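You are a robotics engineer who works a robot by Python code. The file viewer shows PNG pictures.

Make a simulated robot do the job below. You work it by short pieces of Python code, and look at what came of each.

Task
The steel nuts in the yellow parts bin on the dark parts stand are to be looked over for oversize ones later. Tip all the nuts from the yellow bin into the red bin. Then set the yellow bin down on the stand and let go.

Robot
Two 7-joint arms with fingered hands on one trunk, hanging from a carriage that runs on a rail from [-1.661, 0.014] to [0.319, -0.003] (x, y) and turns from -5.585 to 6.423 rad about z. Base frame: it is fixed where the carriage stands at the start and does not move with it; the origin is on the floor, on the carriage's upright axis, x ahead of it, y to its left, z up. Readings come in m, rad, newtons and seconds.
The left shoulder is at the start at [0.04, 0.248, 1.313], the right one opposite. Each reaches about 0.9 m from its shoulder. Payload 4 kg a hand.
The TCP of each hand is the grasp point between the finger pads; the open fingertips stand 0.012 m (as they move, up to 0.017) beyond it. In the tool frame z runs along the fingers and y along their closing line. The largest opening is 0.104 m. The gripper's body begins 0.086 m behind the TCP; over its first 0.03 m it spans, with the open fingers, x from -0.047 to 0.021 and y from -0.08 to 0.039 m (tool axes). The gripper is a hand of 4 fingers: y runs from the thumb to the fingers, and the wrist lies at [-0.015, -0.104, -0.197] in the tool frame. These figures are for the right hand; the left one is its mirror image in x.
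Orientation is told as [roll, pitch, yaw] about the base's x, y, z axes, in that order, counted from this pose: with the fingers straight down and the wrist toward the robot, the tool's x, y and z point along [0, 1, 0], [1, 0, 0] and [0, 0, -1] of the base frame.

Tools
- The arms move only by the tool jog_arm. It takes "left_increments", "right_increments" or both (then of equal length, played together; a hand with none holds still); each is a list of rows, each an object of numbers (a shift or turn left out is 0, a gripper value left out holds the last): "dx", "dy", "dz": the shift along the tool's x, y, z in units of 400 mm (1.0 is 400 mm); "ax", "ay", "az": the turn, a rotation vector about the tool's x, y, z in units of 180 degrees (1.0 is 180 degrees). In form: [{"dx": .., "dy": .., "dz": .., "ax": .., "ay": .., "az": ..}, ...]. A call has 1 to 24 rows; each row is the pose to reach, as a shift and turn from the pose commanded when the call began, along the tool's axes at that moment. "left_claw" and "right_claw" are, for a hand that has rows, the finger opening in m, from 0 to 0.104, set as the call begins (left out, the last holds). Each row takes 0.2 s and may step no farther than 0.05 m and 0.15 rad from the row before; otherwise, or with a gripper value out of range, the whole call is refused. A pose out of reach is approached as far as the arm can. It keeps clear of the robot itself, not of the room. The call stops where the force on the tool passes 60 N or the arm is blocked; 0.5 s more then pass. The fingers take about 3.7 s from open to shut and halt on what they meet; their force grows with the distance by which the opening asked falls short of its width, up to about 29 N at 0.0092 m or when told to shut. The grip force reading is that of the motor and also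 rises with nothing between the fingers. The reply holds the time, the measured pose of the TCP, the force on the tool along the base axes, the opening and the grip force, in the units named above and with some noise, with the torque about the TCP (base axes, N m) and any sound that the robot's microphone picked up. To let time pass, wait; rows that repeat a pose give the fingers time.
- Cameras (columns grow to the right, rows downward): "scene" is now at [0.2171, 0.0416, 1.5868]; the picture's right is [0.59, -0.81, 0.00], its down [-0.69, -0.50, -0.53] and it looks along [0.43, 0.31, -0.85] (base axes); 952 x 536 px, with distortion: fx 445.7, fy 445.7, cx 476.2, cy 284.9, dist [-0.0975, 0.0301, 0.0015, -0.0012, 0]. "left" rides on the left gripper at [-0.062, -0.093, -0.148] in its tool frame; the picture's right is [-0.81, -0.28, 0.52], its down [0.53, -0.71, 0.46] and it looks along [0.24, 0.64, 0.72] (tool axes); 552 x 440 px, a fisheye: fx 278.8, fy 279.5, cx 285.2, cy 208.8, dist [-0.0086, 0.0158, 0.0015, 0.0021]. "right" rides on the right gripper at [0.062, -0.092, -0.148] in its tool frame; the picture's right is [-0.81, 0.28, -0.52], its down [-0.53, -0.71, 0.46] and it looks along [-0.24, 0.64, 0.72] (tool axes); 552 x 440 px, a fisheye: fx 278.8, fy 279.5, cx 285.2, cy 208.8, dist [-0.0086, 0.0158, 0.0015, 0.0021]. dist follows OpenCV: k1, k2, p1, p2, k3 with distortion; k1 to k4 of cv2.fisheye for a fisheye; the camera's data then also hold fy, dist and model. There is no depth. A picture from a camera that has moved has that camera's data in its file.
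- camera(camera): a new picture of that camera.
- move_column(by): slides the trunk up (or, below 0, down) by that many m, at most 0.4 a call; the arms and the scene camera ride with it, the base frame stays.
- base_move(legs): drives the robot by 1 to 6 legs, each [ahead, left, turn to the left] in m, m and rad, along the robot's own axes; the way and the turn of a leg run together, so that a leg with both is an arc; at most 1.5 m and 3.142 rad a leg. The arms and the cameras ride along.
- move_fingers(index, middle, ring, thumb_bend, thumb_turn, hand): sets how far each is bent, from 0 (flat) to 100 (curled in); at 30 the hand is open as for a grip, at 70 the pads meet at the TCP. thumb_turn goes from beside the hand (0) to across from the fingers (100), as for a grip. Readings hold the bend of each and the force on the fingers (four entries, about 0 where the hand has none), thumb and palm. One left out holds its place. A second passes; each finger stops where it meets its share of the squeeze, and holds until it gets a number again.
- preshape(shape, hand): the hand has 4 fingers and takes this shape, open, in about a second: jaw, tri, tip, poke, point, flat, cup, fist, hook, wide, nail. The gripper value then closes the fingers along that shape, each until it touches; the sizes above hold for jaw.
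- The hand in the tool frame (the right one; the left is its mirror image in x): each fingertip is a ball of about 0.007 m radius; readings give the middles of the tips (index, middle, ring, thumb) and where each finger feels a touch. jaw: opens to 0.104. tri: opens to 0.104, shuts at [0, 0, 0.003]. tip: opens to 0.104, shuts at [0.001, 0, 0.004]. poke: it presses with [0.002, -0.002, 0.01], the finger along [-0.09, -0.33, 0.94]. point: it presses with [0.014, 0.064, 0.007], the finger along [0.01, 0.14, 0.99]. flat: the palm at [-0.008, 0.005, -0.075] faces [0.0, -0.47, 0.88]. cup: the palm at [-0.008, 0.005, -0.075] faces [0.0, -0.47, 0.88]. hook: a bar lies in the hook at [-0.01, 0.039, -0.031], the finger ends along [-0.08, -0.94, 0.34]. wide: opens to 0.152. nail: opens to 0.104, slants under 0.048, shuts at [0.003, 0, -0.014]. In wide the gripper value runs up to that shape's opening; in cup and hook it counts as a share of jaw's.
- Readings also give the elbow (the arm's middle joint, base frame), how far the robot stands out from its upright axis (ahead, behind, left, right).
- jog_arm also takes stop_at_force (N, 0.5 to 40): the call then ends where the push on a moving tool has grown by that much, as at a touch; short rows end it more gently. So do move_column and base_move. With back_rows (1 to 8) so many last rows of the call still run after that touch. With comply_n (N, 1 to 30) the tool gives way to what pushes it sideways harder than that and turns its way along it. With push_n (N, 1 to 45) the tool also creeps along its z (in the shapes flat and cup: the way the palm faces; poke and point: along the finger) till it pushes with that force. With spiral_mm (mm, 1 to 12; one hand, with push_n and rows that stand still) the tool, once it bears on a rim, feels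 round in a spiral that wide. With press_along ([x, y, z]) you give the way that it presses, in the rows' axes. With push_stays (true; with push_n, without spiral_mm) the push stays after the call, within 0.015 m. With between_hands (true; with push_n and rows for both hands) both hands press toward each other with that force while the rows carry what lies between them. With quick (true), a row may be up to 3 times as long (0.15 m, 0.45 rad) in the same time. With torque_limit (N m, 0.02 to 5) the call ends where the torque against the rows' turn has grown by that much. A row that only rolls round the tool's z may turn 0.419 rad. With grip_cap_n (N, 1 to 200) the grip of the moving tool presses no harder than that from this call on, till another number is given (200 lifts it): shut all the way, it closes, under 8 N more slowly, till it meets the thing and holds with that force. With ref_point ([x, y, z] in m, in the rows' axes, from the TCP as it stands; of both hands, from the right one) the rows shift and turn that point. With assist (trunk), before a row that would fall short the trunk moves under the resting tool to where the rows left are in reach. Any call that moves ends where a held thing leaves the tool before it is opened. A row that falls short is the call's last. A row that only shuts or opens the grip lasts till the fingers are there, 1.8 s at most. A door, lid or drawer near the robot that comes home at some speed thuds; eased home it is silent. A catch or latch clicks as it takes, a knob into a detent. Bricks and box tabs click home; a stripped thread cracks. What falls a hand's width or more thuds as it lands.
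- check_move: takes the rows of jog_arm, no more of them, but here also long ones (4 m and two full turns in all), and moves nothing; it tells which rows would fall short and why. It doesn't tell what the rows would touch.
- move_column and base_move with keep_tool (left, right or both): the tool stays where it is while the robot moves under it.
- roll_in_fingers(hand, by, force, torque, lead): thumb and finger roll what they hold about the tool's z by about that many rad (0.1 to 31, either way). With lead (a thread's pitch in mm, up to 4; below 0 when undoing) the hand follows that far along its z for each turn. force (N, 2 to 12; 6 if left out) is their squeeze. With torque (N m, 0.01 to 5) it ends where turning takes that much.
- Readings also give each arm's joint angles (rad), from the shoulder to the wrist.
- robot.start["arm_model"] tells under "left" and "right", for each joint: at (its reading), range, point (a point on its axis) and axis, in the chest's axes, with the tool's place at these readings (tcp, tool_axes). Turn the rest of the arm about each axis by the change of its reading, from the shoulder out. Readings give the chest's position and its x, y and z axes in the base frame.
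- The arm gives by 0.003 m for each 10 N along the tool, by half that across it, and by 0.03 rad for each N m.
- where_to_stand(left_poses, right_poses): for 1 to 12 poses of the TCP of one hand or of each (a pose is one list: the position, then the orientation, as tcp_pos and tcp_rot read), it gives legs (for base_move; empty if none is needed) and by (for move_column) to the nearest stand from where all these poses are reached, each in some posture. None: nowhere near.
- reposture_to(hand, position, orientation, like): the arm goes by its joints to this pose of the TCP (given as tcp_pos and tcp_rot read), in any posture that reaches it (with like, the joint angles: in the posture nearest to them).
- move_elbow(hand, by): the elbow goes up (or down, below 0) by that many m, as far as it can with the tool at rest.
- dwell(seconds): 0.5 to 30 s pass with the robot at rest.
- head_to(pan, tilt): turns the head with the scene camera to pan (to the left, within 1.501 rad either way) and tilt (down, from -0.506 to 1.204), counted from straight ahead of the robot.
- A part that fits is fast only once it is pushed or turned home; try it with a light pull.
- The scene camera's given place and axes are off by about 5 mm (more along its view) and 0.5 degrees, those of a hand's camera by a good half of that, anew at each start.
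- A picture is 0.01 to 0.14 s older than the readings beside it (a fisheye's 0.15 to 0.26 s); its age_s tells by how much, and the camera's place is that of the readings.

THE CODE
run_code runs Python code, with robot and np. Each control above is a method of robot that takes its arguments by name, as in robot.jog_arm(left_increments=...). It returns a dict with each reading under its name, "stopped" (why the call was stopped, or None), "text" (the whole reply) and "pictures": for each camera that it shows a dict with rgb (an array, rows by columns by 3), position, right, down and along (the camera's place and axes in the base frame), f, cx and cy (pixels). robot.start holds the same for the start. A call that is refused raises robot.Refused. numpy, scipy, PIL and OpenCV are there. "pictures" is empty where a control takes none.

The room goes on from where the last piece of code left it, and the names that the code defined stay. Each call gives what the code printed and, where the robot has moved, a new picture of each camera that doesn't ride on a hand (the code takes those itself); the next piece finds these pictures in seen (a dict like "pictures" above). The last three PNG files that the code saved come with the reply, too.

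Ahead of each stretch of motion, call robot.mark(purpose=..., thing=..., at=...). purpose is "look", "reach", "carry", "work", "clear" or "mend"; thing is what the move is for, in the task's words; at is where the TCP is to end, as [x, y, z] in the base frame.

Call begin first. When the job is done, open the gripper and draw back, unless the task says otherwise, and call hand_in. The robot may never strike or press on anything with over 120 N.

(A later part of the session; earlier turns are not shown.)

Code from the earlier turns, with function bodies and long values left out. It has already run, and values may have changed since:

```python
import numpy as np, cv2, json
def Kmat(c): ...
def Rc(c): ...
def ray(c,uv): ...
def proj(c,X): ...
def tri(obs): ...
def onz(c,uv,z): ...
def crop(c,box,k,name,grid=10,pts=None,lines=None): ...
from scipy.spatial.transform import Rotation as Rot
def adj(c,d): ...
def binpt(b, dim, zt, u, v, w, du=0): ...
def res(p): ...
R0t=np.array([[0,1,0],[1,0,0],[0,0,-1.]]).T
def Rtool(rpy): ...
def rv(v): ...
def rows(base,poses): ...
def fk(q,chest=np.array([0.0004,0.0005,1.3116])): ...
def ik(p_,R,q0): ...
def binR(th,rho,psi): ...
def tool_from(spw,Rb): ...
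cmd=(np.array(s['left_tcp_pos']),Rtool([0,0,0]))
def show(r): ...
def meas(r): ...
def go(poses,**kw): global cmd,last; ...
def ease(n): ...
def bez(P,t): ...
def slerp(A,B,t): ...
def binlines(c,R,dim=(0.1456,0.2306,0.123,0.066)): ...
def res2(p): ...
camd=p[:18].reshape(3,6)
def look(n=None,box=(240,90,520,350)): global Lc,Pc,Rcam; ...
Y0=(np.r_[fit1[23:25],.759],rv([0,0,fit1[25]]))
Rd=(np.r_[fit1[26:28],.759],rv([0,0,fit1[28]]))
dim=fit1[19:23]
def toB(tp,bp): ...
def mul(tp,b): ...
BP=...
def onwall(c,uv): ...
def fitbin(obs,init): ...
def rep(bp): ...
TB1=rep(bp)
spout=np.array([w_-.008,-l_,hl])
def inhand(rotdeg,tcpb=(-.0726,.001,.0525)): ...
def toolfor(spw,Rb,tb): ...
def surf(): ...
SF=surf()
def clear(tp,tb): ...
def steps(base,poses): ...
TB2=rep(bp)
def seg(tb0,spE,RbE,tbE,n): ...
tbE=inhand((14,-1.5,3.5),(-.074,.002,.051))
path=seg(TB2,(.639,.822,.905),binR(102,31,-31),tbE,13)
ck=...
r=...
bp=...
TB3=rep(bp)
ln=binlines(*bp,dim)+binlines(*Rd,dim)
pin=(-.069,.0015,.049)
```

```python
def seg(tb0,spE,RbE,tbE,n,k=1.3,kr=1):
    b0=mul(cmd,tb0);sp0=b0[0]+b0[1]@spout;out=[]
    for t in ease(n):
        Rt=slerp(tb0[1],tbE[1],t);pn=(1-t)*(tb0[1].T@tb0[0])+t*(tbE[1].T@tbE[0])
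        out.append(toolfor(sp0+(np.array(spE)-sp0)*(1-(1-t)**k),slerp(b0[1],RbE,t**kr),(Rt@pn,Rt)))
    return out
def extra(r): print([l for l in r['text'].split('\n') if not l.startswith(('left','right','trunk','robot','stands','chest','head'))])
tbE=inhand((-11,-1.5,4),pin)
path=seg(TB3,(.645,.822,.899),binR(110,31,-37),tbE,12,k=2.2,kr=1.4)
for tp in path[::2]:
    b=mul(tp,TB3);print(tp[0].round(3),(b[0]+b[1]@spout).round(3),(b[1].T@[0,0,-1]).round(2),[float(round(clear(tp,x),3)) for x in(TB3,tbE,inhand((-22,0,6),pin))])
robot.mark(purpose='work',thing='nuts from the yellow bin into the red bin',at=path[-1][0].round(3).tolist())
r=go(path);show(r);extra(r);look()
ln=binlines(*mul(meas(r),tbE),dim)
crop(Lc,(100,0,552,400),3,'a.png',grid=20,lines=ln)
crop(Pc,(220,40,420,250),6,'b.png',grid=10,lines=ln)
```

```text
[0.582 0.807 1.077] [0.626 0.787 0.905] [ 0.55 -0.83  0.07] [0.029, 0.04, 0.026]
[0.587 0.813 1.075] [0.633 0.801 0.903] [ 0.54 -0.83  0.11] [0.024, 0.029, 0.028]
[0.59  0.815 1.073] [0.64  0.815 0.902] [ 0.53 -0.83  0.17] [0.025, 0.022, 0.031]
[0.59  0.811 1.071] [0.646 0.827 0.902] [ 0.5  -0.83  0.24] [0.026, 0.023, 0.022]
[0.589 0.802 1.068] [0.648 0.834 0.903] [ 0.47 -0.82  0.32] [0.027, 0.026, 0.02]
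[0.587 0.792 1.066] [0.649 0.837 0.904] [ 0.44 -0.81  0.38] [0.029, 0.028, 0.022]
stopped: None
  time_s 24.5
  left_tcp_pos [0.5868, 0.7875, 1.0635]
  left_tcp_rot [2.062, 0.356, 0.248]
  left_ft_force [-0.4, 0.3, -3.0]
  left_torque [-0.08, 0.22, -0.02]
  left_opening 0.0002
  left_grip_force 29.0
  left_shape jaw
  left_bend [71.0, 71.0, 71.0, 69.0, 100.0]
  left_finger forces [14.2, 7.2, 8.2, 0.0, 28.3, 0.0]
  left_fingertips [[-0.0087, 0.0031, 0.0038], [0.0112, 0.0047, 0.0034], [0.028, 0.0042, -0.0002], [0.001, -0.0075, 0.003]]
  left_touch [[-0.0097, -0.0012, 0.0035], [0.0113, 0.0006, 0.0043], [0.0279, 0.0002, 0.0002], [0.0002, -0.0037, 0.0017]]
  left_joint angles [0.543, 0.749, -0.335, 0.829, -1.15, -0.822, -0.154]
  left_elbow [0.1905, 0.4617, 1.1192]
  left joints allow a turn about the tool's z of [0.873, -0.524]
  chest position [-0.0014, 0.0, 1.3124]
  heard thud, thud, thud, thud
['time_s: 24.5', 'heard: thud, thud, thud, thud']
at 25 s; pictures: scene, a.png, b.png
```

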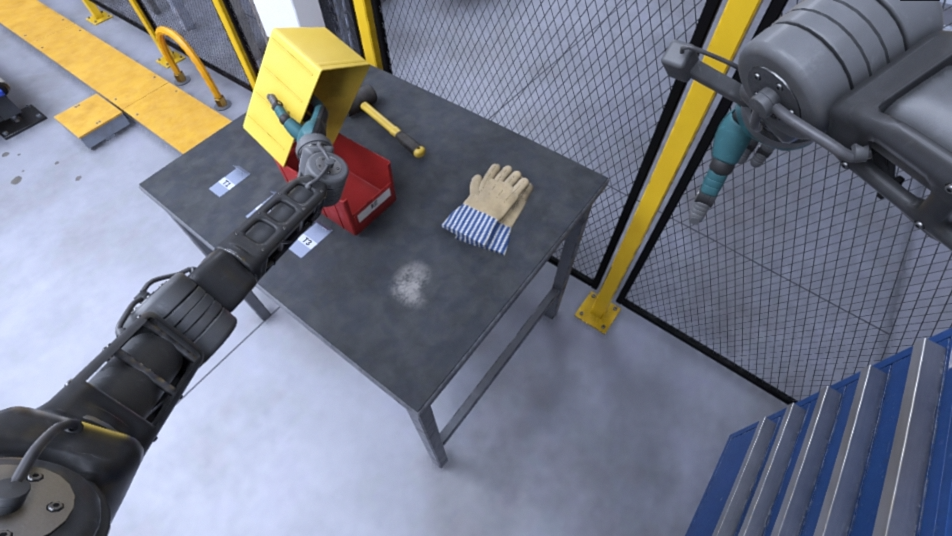

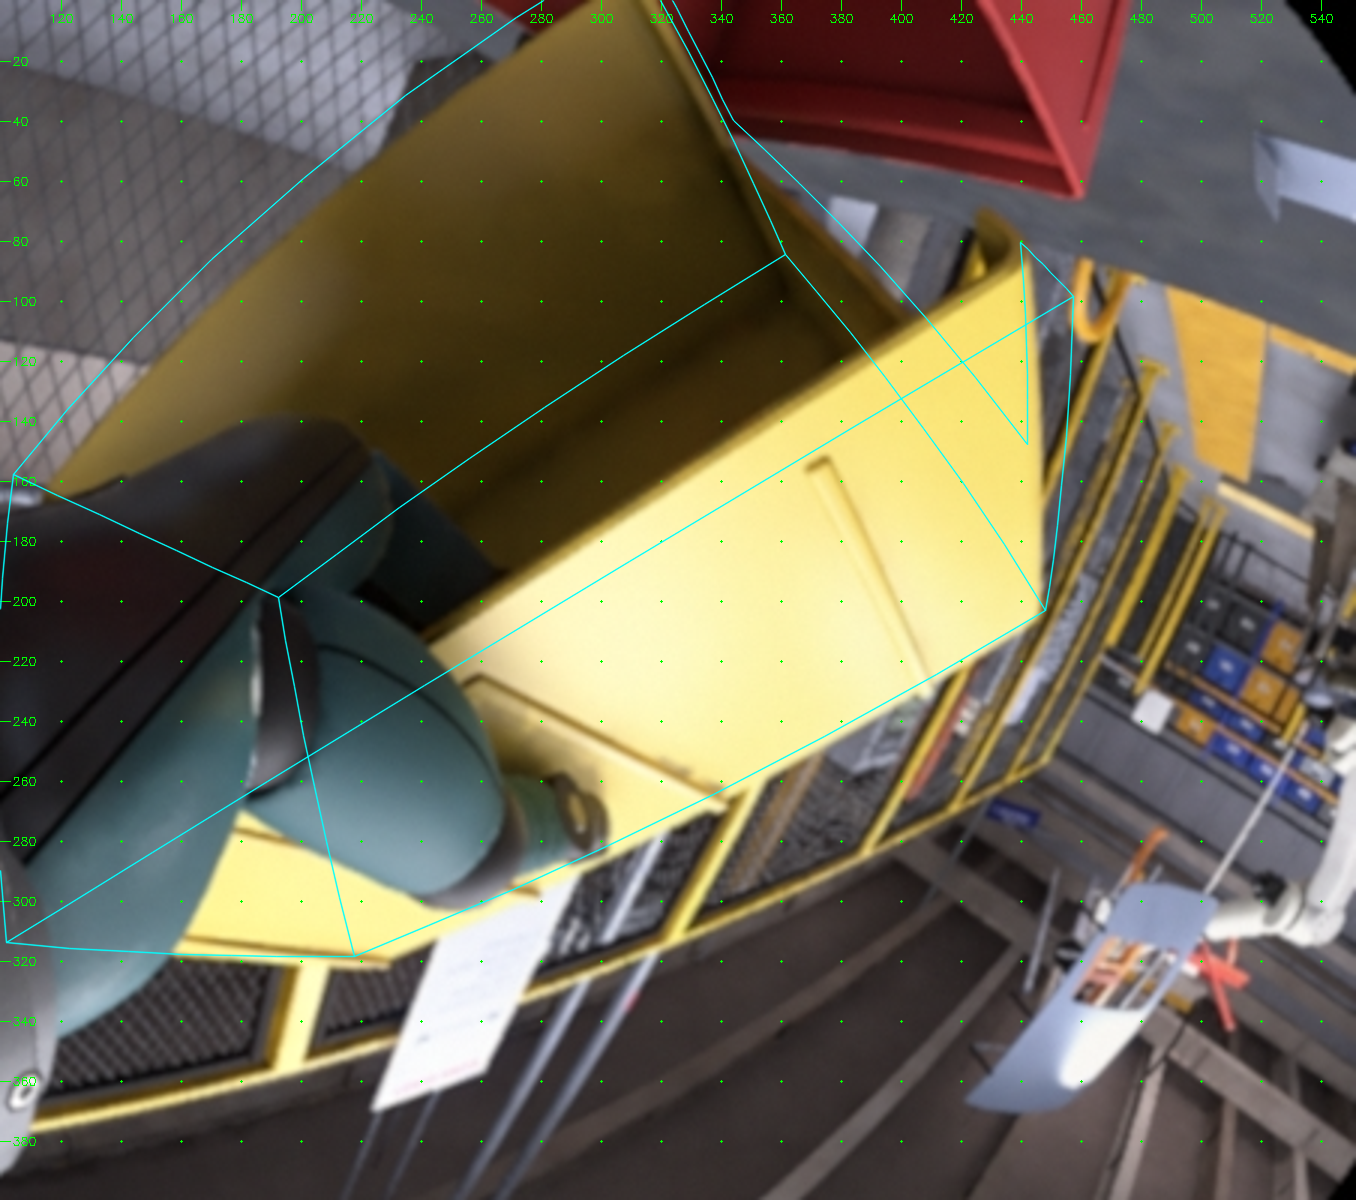

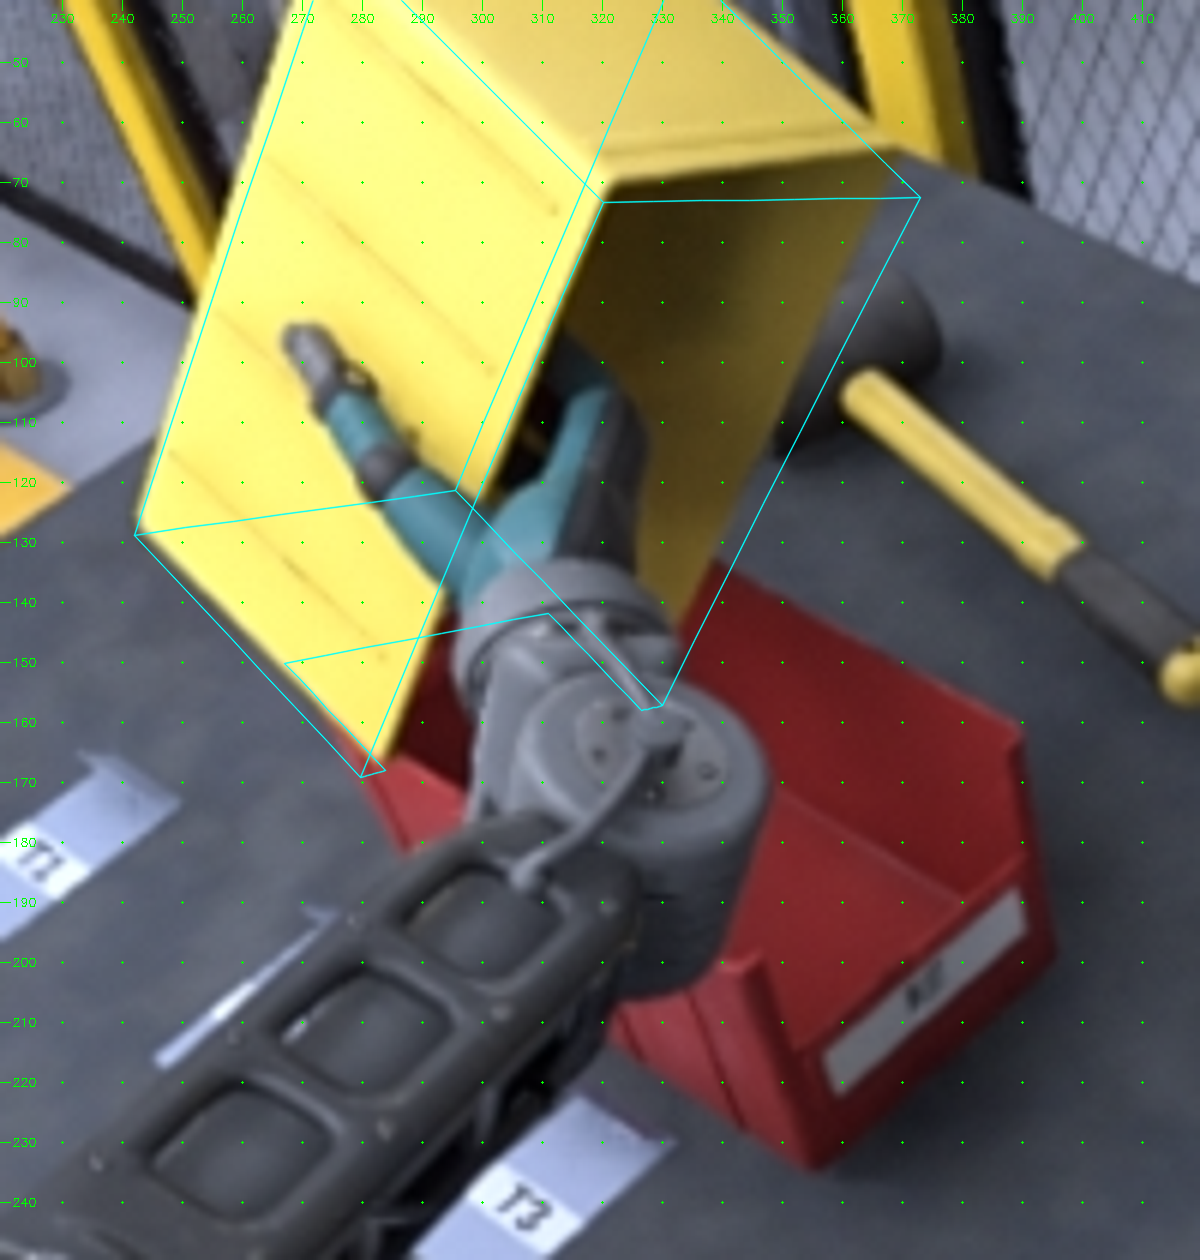

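```python
def avg(cam,n=4,gam=.5,i=0):
    cs=[robot.camera(camera=cam) for _ in range(n)]
    for c in cs:
        if 'heard' in c: print(c['heard'])
    cs=[c['pictures'][cam] for c in cs]
    c=adj(cs[-1],camd[i]);c['rgb']=(255*(np.mean([x['rgb'] for x in cs],0)/255)**gam).astype(np.uint8);return c
La=avg('left',gam=.5,i=1);crop(La,(230,0,480,200),5,'a.png',grid=0)
Pa=avg('scene',gam=.7);crop(Pa,(220,100,440,270),5,'b.png',grid=0)
```

```text
at 25 s; pictures: a.png, b.png
```

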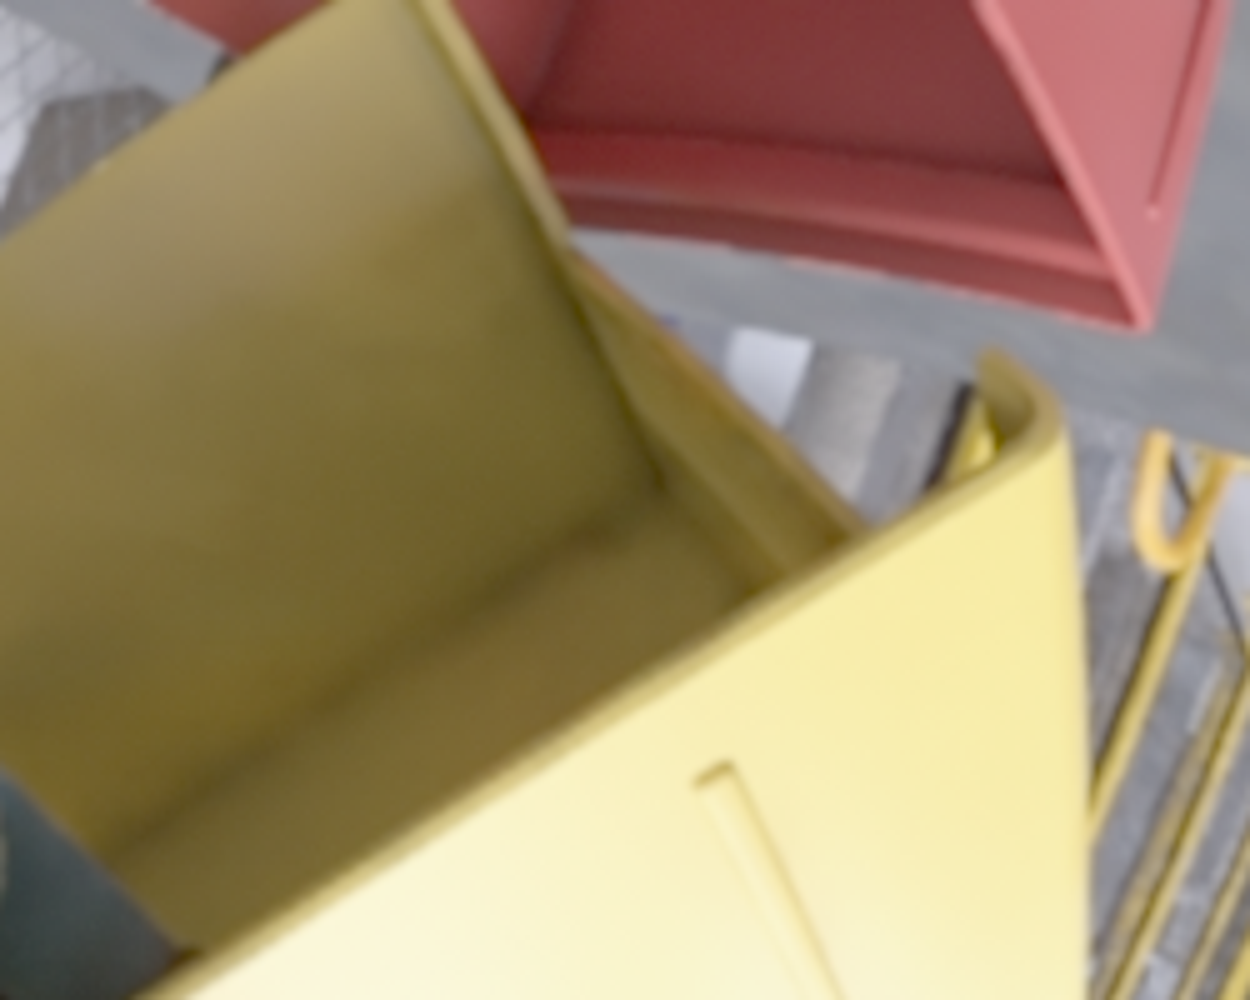

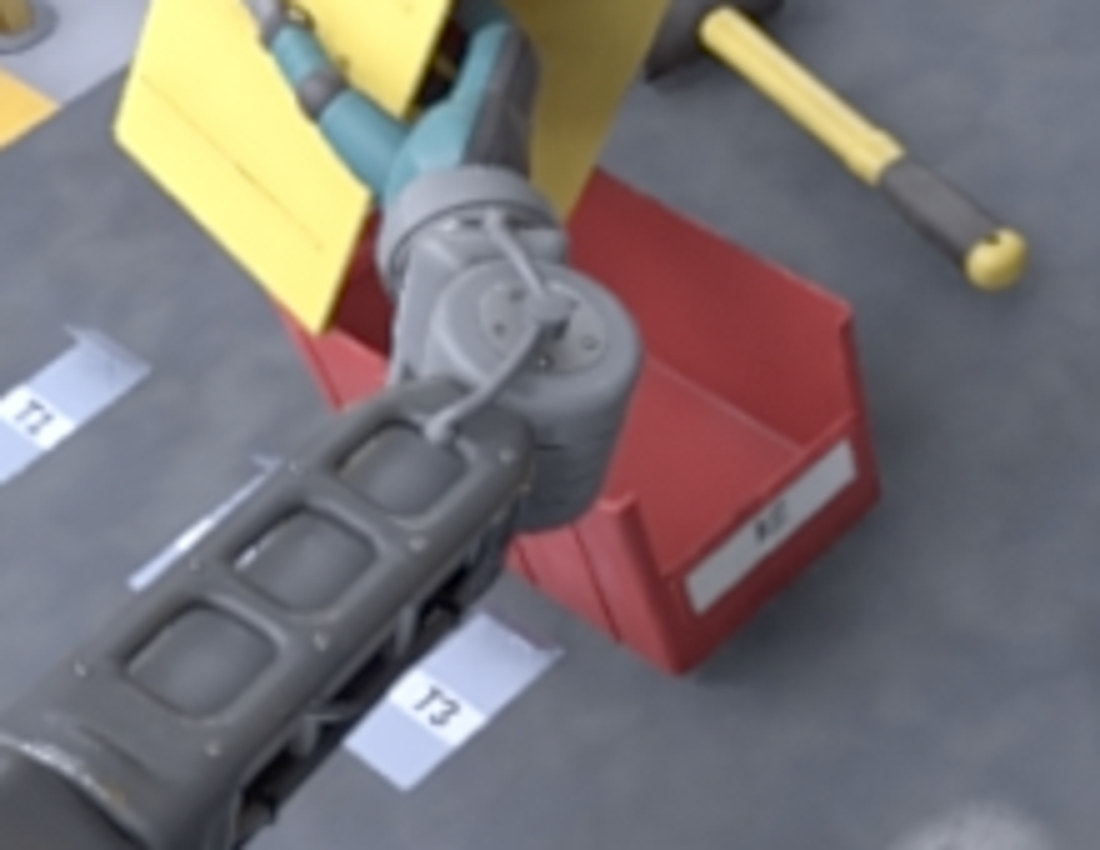

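```python
TB4=inhand((-4,-1.5,3.5),pin)
path=seg(TB4,(.645,.735,.965),binR(70,26,-22),TB4,8,k=1.5)
for tp in path:
    b=mul(tp,TB4);print(tp[0].round(3),(b[0]+b[1]@spout).round(3),(tp[0]+tp[1]@[-.062,-.093,-.148]).round(3),[float(round(clear(tp,x),3)) for x in(TB4,TB2,TB1)])
print(steps(cmd,path))
ck=robot.check_move(left_increments=rows(cmd,path))['text'];print(ck)
if 'every row' in ck and min(clear(tp,x) for tp in path for x in (TB2,TB4))>.015:
    robot.mark(purpose='carry',thing='yellow bin',at=[.493,.456,.81])
    r=go(path);show(r);extra(r);look()
    La=avg('left',gam=.7,i=1);crop(La,(200,0,552,330),4,'a.png',grid=20)
    Pa=avg('scene',gam=.7);crop(Pa,(220,0,420,245),5,'b.png',grid=0)
```

```text
[0.585 0.786 1.075] [0.649 0.824 0.912] [0.485 0.65  0.998] [0.04, 0.037, 0.045]
[0.583 0.783 1.087] [0.648 0.807 0.922] [0.485 0.64  1.022] [0.05, 0.044, 0.055]
[0.581 0.782 1.099] [0.647 0.789 0.933] [0.484 0.632 1.049] [0.059, 0.053, 0.066]
[0.579 0.783 1.109] [0.647 0.771 0.944] [0.483 0.627 1.076] [0.067, 0.061, 0.076]
[0.576 0.786 1.115] [0.646 0.756 0.953] [0.482 0.627 1.099] [0.077, 0.066, 0.085]
[0.574 0.791 1.117] [0.645 0.744 0.959] [0.482 0.63  1.117] [0.085, 0.061, 0.084]
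[0.572 0.798 1.115] [0.645 0.737 0.964] [0.481 0.637 1.13 ] [0.087, 0.058, 0.077]
[0.571 0.804 1.112] [0.645 0.735 0.965] [0.48  0.644 1.136] [0.085, 0.055, 0.071]
[0.0127 0.1169]
every row is in reach
left fingertips at the last pose, as now bent (base frame): [[0.57, 0.804, 1.102], [0.579, 0.811, 1.119], [0.586, 0.812, 1.135], [0.563, 0.807, 1.114]]
stopped: None
  time_s 26.8
  left_tcp_pos [0.5707, 0.8049, 1.1121]
  left_tcp_rot [1.248, 0.392, 0.0]
  left_ft_force [-0.1, -1.3, -3.6]
  left_torque [-0.09, 0.2, 0.0]
  left_opening 0.0002
  left_grip_force 29.6
  left_shape jaw
  left_bend [71.0, 71.0, 71.0, 70.0, 100.0]
  left_finger forces [12.5, 6.6, 7.8, 0.1, 25.7, 0.0]
  left_fingertips [[-0.0039, 0.0035, 0.0032], [0.012, 0.0036, 0.0034], [0.0277, 0.0031, -0.0015], [0.001, -0.0075, 0.003]]
  left_touch [[-0.0037, 0.0001, 0.0031], [0.0118, -0.001, 0.0032], [0.0277, -0.0009, -0.0002], [0.0009, -0.0025, 0.003]]
  left_joint angles [0.585, 0.831, 0.024, 1.141, -0.038, -1.012, -0.923]
  left_elbow [0.1881, 0.4905, 1.143]
  left joints allow a turn about the tool's z of [0.873, -1.92]
  chest position [-0.0014, -0.0001, 1.3124]
['time_s: 26.8']
at 27 s; pictures: scene, a.png, b.png
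```

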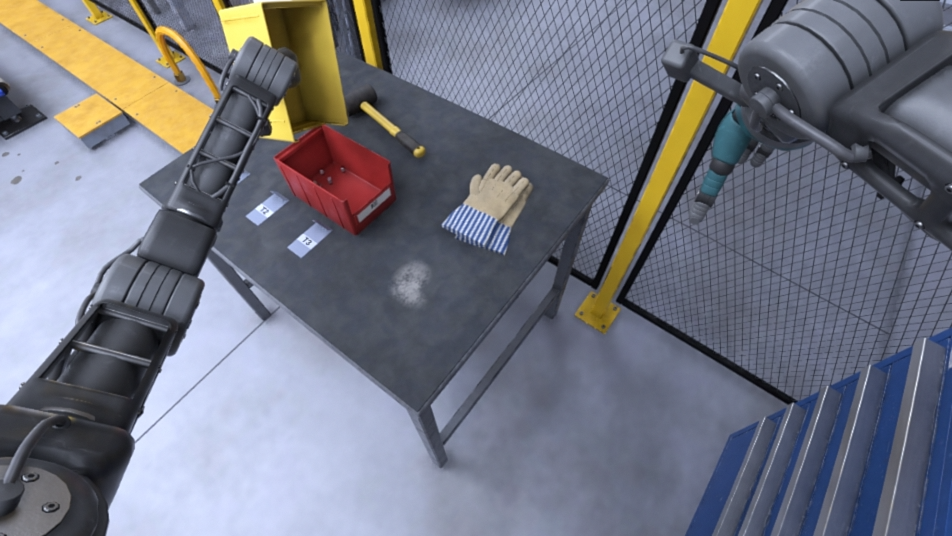

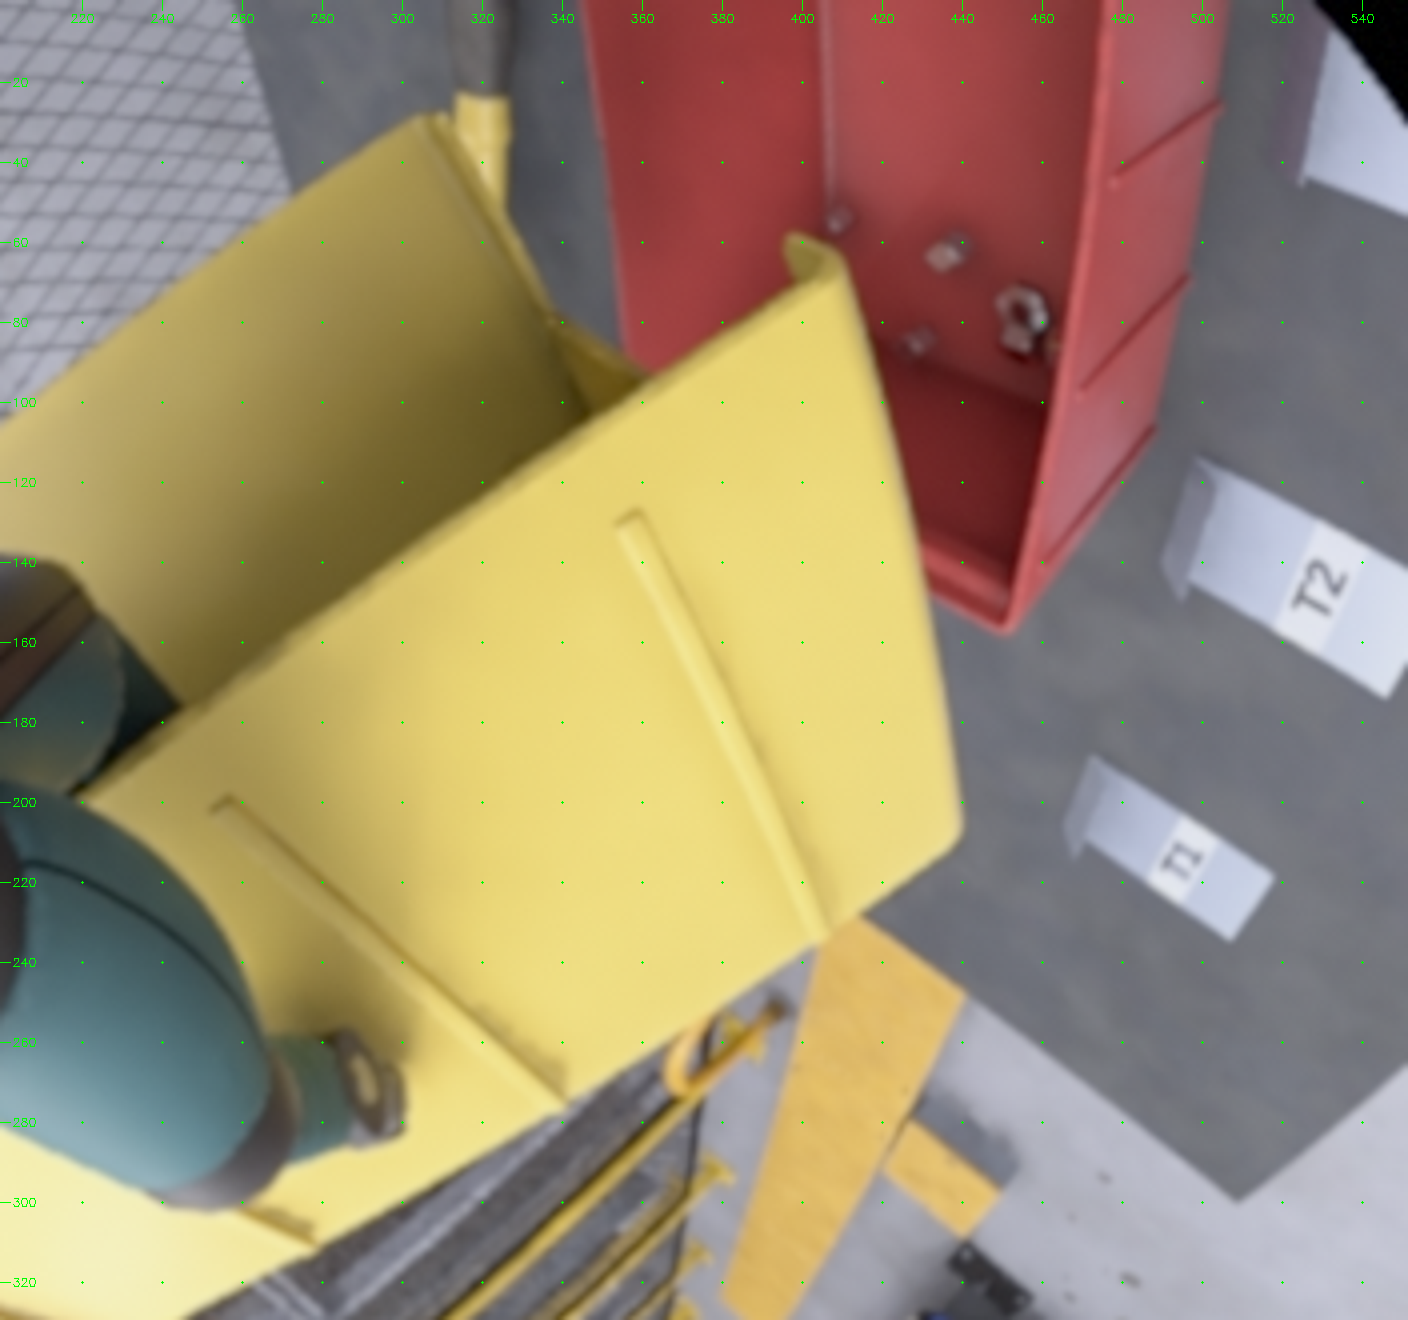

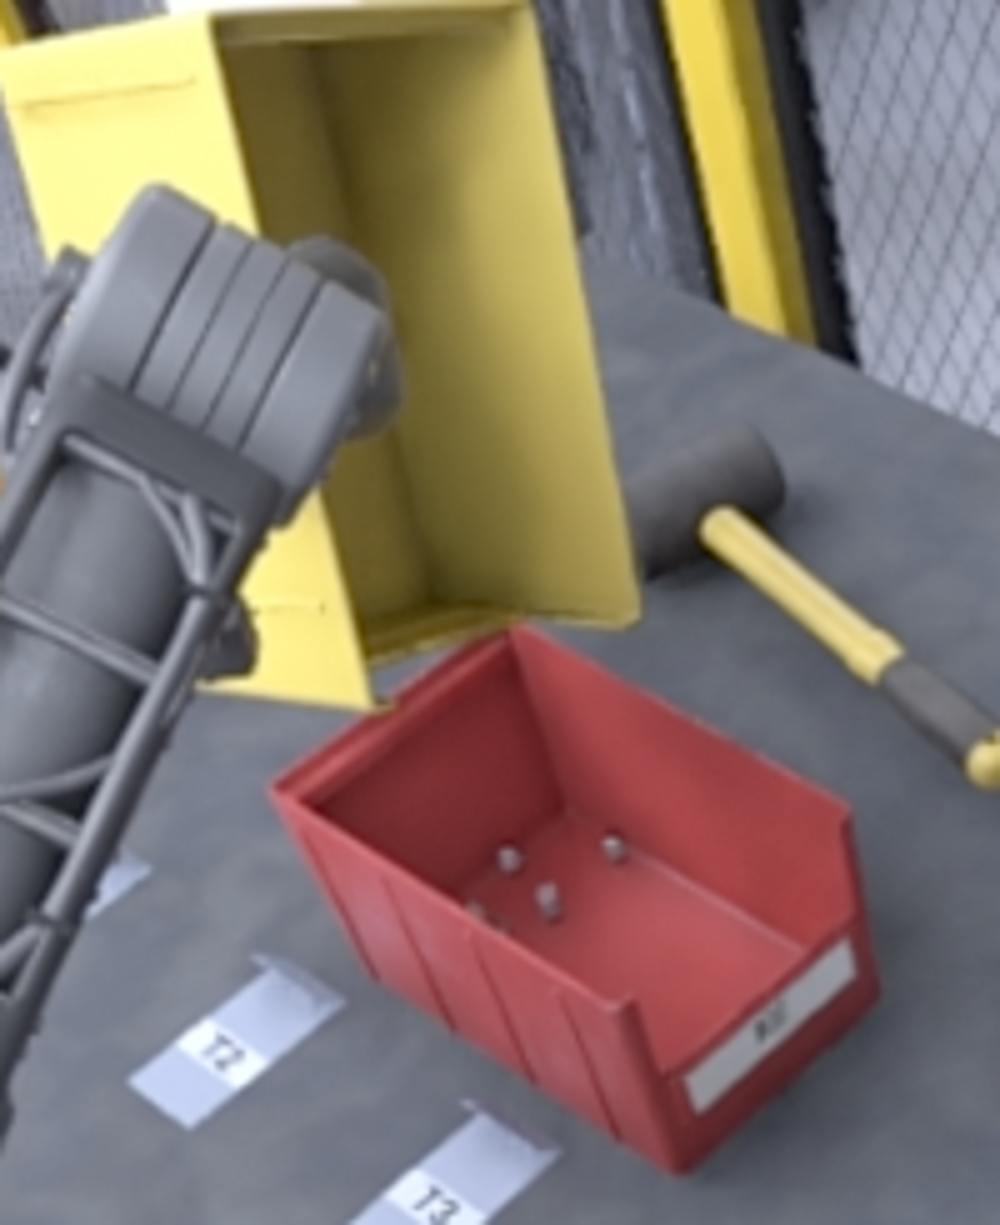

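```python
La=avg('left',n=8,gam=.7,i=1);crop(La,(395,35,480,110),14,'a.png',grid=0)
Pa=avg('scene',n=8,gam=.7);crop(Pa,(300,150,365,205),16,'b.png',grid=0)
for u,v in(((342.5,169),(409,54.5)),((329,179.5),(436,63)),((321.5,171.3),(428.7,85.3)),((315,182),(454,85))): print(tri([(Pa,u),(La,v)]))
for v in((455,77),(463,87)): print(onz(La,v,.768))
bp=fitbin([(Pc,'FFT',(347,124)),(Pc,'FNT',(294,141.5)),(Pc,'BNT',(262,2.5)),(Lc,'FFT',(307,28.5)),(Lc,'LF',(338,78)),(Lc,'FNT',(409,66)),(Lc,'FNB',(440,209)),(Lc,'r1',(256,201)),(Lc,'r2',(357,130))],mul(meas(r),TB4))
TB5=rep(bp)
```

```text
(array([0.6914, 0.807 , 0.7812]), [0.0006, 0.0006])
(array([0.6448, 0.8065, 0.7833]), [0.0, 0.0])
(array([0.6566, 0.849 , 0.7783]), [0.0001, 0.0001])
(array([0.6165, 0.8305, 0.7823]), [0.0021, 0.0021])
[0.6197 0.8252 0.768 ]
[0.6053 0.836  0.768 ]
res [ 0.8 -0.3  1.4  0.2  0.4  0.7 -0.   0.9  1.2 -0.   0.2  0.1 -0.4 -1.8 -1.6  0.8  0.5  0.1]
bin [0.6275 0.8586 1.0724] rpy [74.6516 21.7249  6.1104] g in bin [ 0.3702 -0.8958 -0.2459]
   FFT [0.682 0.714 0.972]
   FNT [0.547 0.7   1.026]
   BFT [0.757 0.784 1.179]
   BNT [0.622 0.769 1.233]
   FNB [0.526 0.818 0.998]
   BNB [0.6   0.886 1.199]
   FFB [0.655 0.832 0.946]
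   BFB [0.729 0.899 1.147]
   LF [0.661 0.765 0.963]
   LN [0.546 0.753 1.009]
   r1 [0.575 0.741 1.112]
   r2 [0.555 0.723 1.058]
in-hand rot (tool axes, deg) [ 5.2018  0.851  -2.4664] tcp in bin [-0.0725  0.0009  0.0493]
at 27 s; pictures: a.png, b.png
```

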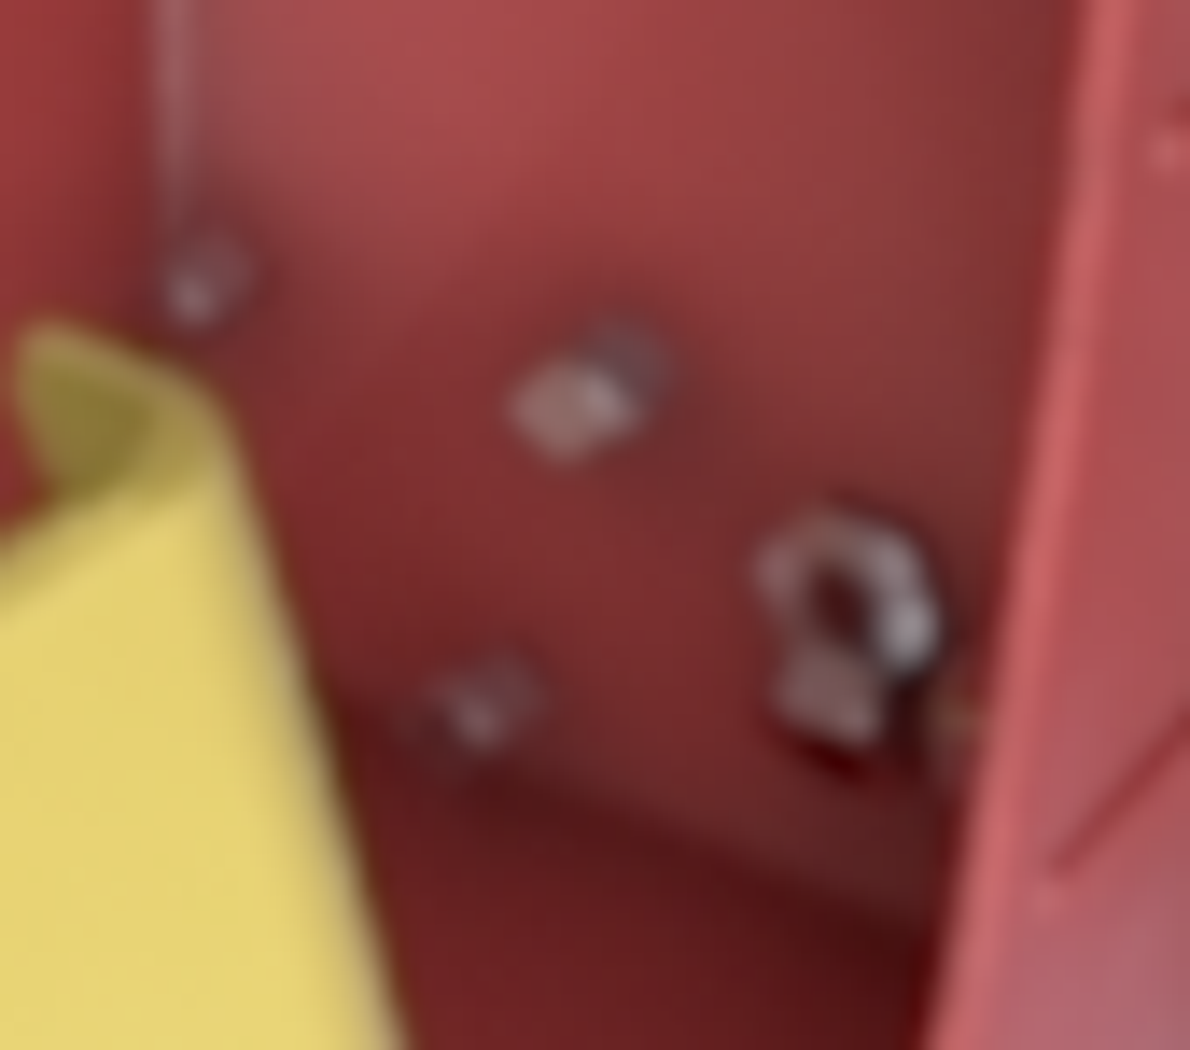

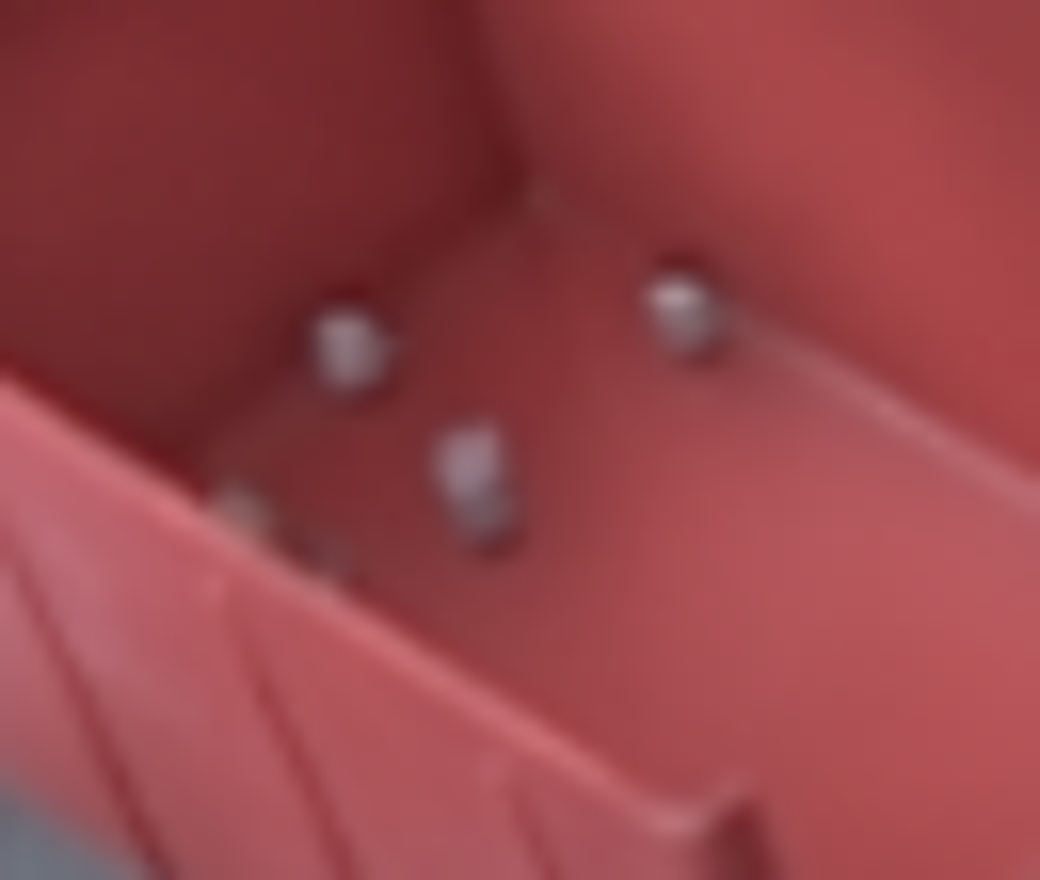

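```python
tbR=inhand((12,0,-9),(-.0725,.001,.051))
def toolforbin(b,tb): Rt=b[1]@tb[1].T;return b[0]-Rt@tb[0],Rt
Eb=toolforbin((Y0[0]+[0,0,.045],Y0[1]),tbR);print(Eb[0],Rot.from_matrix(Eb[1]@R0t.T).as_euler('xyz'))
a=cmd[0];back=[]
def bk(t): return bez([a,[.60,.66,1.11],[.51,.455,1.04],Eb[0]],t),slerp(R_a,Eb[1],min(1,t/.9))
R_a=cmd[1]
def camat(tp):
    m=meas(last);c=dict(Lc);dR=tp[1]@m[1].T;c['position']=tp[0]+dR@(Lc['position']-m[0])
    for k in('right','down','along'): c[k]=dR@Lc[k]
    return c
for t in np.linspace(0,1,21):
    tp=bk(t);c=camat(tp);X=np.array([.60,.83,.772]);cp=c['position']
    strip=(.567-cp[0])/(cp[2]-.88)*(.88-.772)+.567
    b=mul(tp,tbR);S=b[0]+SF@b[1].T;d=(X-cp)/np.linalg.norm(X-cp);occ=np.linalg.norm(np.cross(S-cp,d),axis=1).min()
    print(round(t,2),tp[0].round(3),'cam',cp.round(3),'px',proj(c,X)[0].round(),'visible x>',round(strip,3),'ray-bin',round(occ,3),[float(round(clear(tp,x),3)) for x in(TB5,TB1,inhand((22,0,-11)))])
```

```text
[0.4922 0.4567 0.855 ] [ 0.0167 -0.2086 -0.1714]
0.0 [0.571 0.804 1.112] cam [0.483 0.642 1.136] px [467.  86.] visible x> 0.603 ray-bin 0.039 [0.072, 0.071, 0.07]
0.05 [0.574 0.782 1.111] cam [0.485 0.623 1.144] px [467. 117.] visible x> 0.6 ray-bin 0.035 [0.076, 0.079, 0.071]
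0.1 [0.576 0.759 1.11 ] cam [0.486 0.603 1.152] px [464. 147.] visible x> 0.599 ray-bin 0.028 [0.072, 0.074, 0.078]
0.15 [0.577 0.736 1.107] cam [0.485 0.583 1.158] px [458. 176.] visible x> 0.599 ray-bin 0.019 [0.069, 0.07, 0.072]
0.2 [0.576 0.713 1.102] cam [0.482 0.563 1.162] px [449. 203.] visible x> 0.599 ray-bin 0.008 [0.067, 0.066, 0.067]
0.25 [0.573 0.689 1.097] cam [0.478 0.544 1.165] px [438. 229.] visible x> 0.601 ray-bin 0.015 [0.064, 0.062, 0.062]
0.3 [0.57  0.665 1.091] cam [0.473 0.526 1.167] px [424. 253.] visible x> 0.602 ray-bin 0.022 [0.063, 0.058, 0.058]
0.35 [0.566 0.642 1.083] cam [0.467 0.509 1.167] px [408. 275.] visible x> 0.605 ray-bin 0.027 [0.079, 0.055, 0.05]
0.4 [0.561 0.619 1.074] cam [0.46  0.492 1.165] px [391. 295.] visible x> 0.608 ray-bin 0.031 [0.098, 0.07, 0.061]
0.45 [0.555 0.597 1.064] cam [0.452 0.477 1.161] px [372. 314.] visible x> 0.611 ray-bin 0.034 [0.112, 0.085, 0.075]
0.5 [0.549 0.576 1.052] cam [0.443 0.463 1.155] px [352. 331.] visible x> 0.616 ray-bin 0.035 [0.121, 0.095, 0.085]
0.55 [0.543 0.556 1.039] cam [0.434 0.451 1.148] px [330. 345.] visible x> 0.621 ray-bin 0.036 [0.124, 0.1, 0.089]
0.6 [0.536 0.537 1.025] cam [0.425 0.44  1.138] px [308. 358.] visible x> 0.627 ray-bin 0.035 [0.122, 0.099, 0.089]
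0.65 [0.529 0.519 1.009] cam [0.415 0.431 1.126] px [284. 368.] visible x> 0.634 ray-bin 0.032 [0.113, 0.093, 0.085]
0.7 [0.523 0.504 0.992] cam [0.406 0.424 1.112] px [259. 376.] visible x> 0.642 ray-bin 0.028 [0.096, 0.083, 0.074]
0.75 [0.516 0.49  0.973] cam [0.396 0.419 1.096] px [234. 382.] visible x> 0.652 ray-bin 0.021 [0.076, 0.062, 0.053]
0.8 [0.51  0.478 0.953] cam [0.387 0.416 1.078] px [208. 384.] visible x> 0.665 ray-bin 0.026 [0.063, 0.048, 0.042]
0.85 [0.504 0.469 0.931] cam [0.379 0.416 1.057] px [181. 384.] visible x> 0.682 ray-bin 0.033 [0.06, 0.051, 0.05]
0.9 [0.5   0.462 0.907] cam [0.371 0.419 1.034] px [154. 381.] visible x> 0.705 ray-bin 0.036 [0.069, 0.062, 0.06]
0.95 [0.495 0.458 0.882] cam [0.367 0.415 1.009] px [140. 376.] visible x> 0.735 ray-bin 0.036 [0.071, 0.061, 0.045]
1.0 [0.492 0.457 0.855] cam [0.364 0.413 0.982] px [127. 370.] visible x> 0.783 ray-bin 0.035 [0.044, 0.035, 0.018]
at 27 s; pictures: none, as the robot has not moved
```

```python
Wp=(np.array([.62,.745,1.114]),bk(.11)[1])
path=[(a+(Wp[0]-a)*t,slerp(R_a,Wp[1],t)) for t in ease(4)]
print([[float(round(clear(tp,x),3)) for x in(TB5,TB1)] for tp in path])
ck=robot.check_move(left_increments=rows(cmd,path))['text'];print(ck)
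if 'every row' in ck:
    r=go(path);show(r);extra(r);look()
    La=avg('left',n=6,gam=.7,i=1);crop(La,(200,0,552,330),3,'a.png',grid=20)
    u=proj(La,[.63,.82,.772])[0].astype(int);crop(La,(u[0]-50,u[1]-45,min(552,u[0]+50),u[1]+45),12,'b.png',grid=0)
```

```text
[[0.074, 0.074], [0.066, 0.072], [0.064, 0.069], [0.064, 0.07]]
every row is in reach
left fingertips at the last pose, as now bent (base frame): [[0.622, 0.746, 1.108], [0.628, 0.752, 1.121], [0.632, 0.756, 1.137], [0.613, 0.748, 1.115]]
stopped: None
  time_s 28.0
  left_tcp_pos [0.6195, 0.7444, 1.1139]
  left_tcp_rot [1.086, 0.336, -0.067]
  left_ft_force [0.2, 0.3, -2.9]
  left_torque [-0.06, 0.22, 0.01]
  left_opening 0.0002
  left_grip_force 28.3
  left_shape jaw
  left_bend [71.0, 71.0, 71.0, 70.0, 100.0]
  left_finger forces [14.5, 7.3, 8.1, 0.1, 28.4, 0.0]
  left_fingertips [[-0.0076, 0.0044, 0.004], [0.0119, 0.0053, 0.0041], [0.0286, 0.0056, -0.0003], [0.0005, -0.0075, 0.0031]]
  left_touch [[-0.008, 0.0002, 0.004], [0.0116, -0.0002, 0.0038], [0.0282, 0.0007, -0.0011], [-0.0002, -0.0029, 0.0032]]
  left_joint angles [0.738, 0.724, -0.021, 1.101, -0.019, -1.108, -0.899]
  left_elbow [0.223, 0.4625, 1.1543]
  left joints allow a turn about the tool's z of [0.698, -1.92]
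  chest position [-0.0013, 0.0, 1.3124]
['time_s: 28.0']
at 28 s; pictures: scene, a.png, b.png
```

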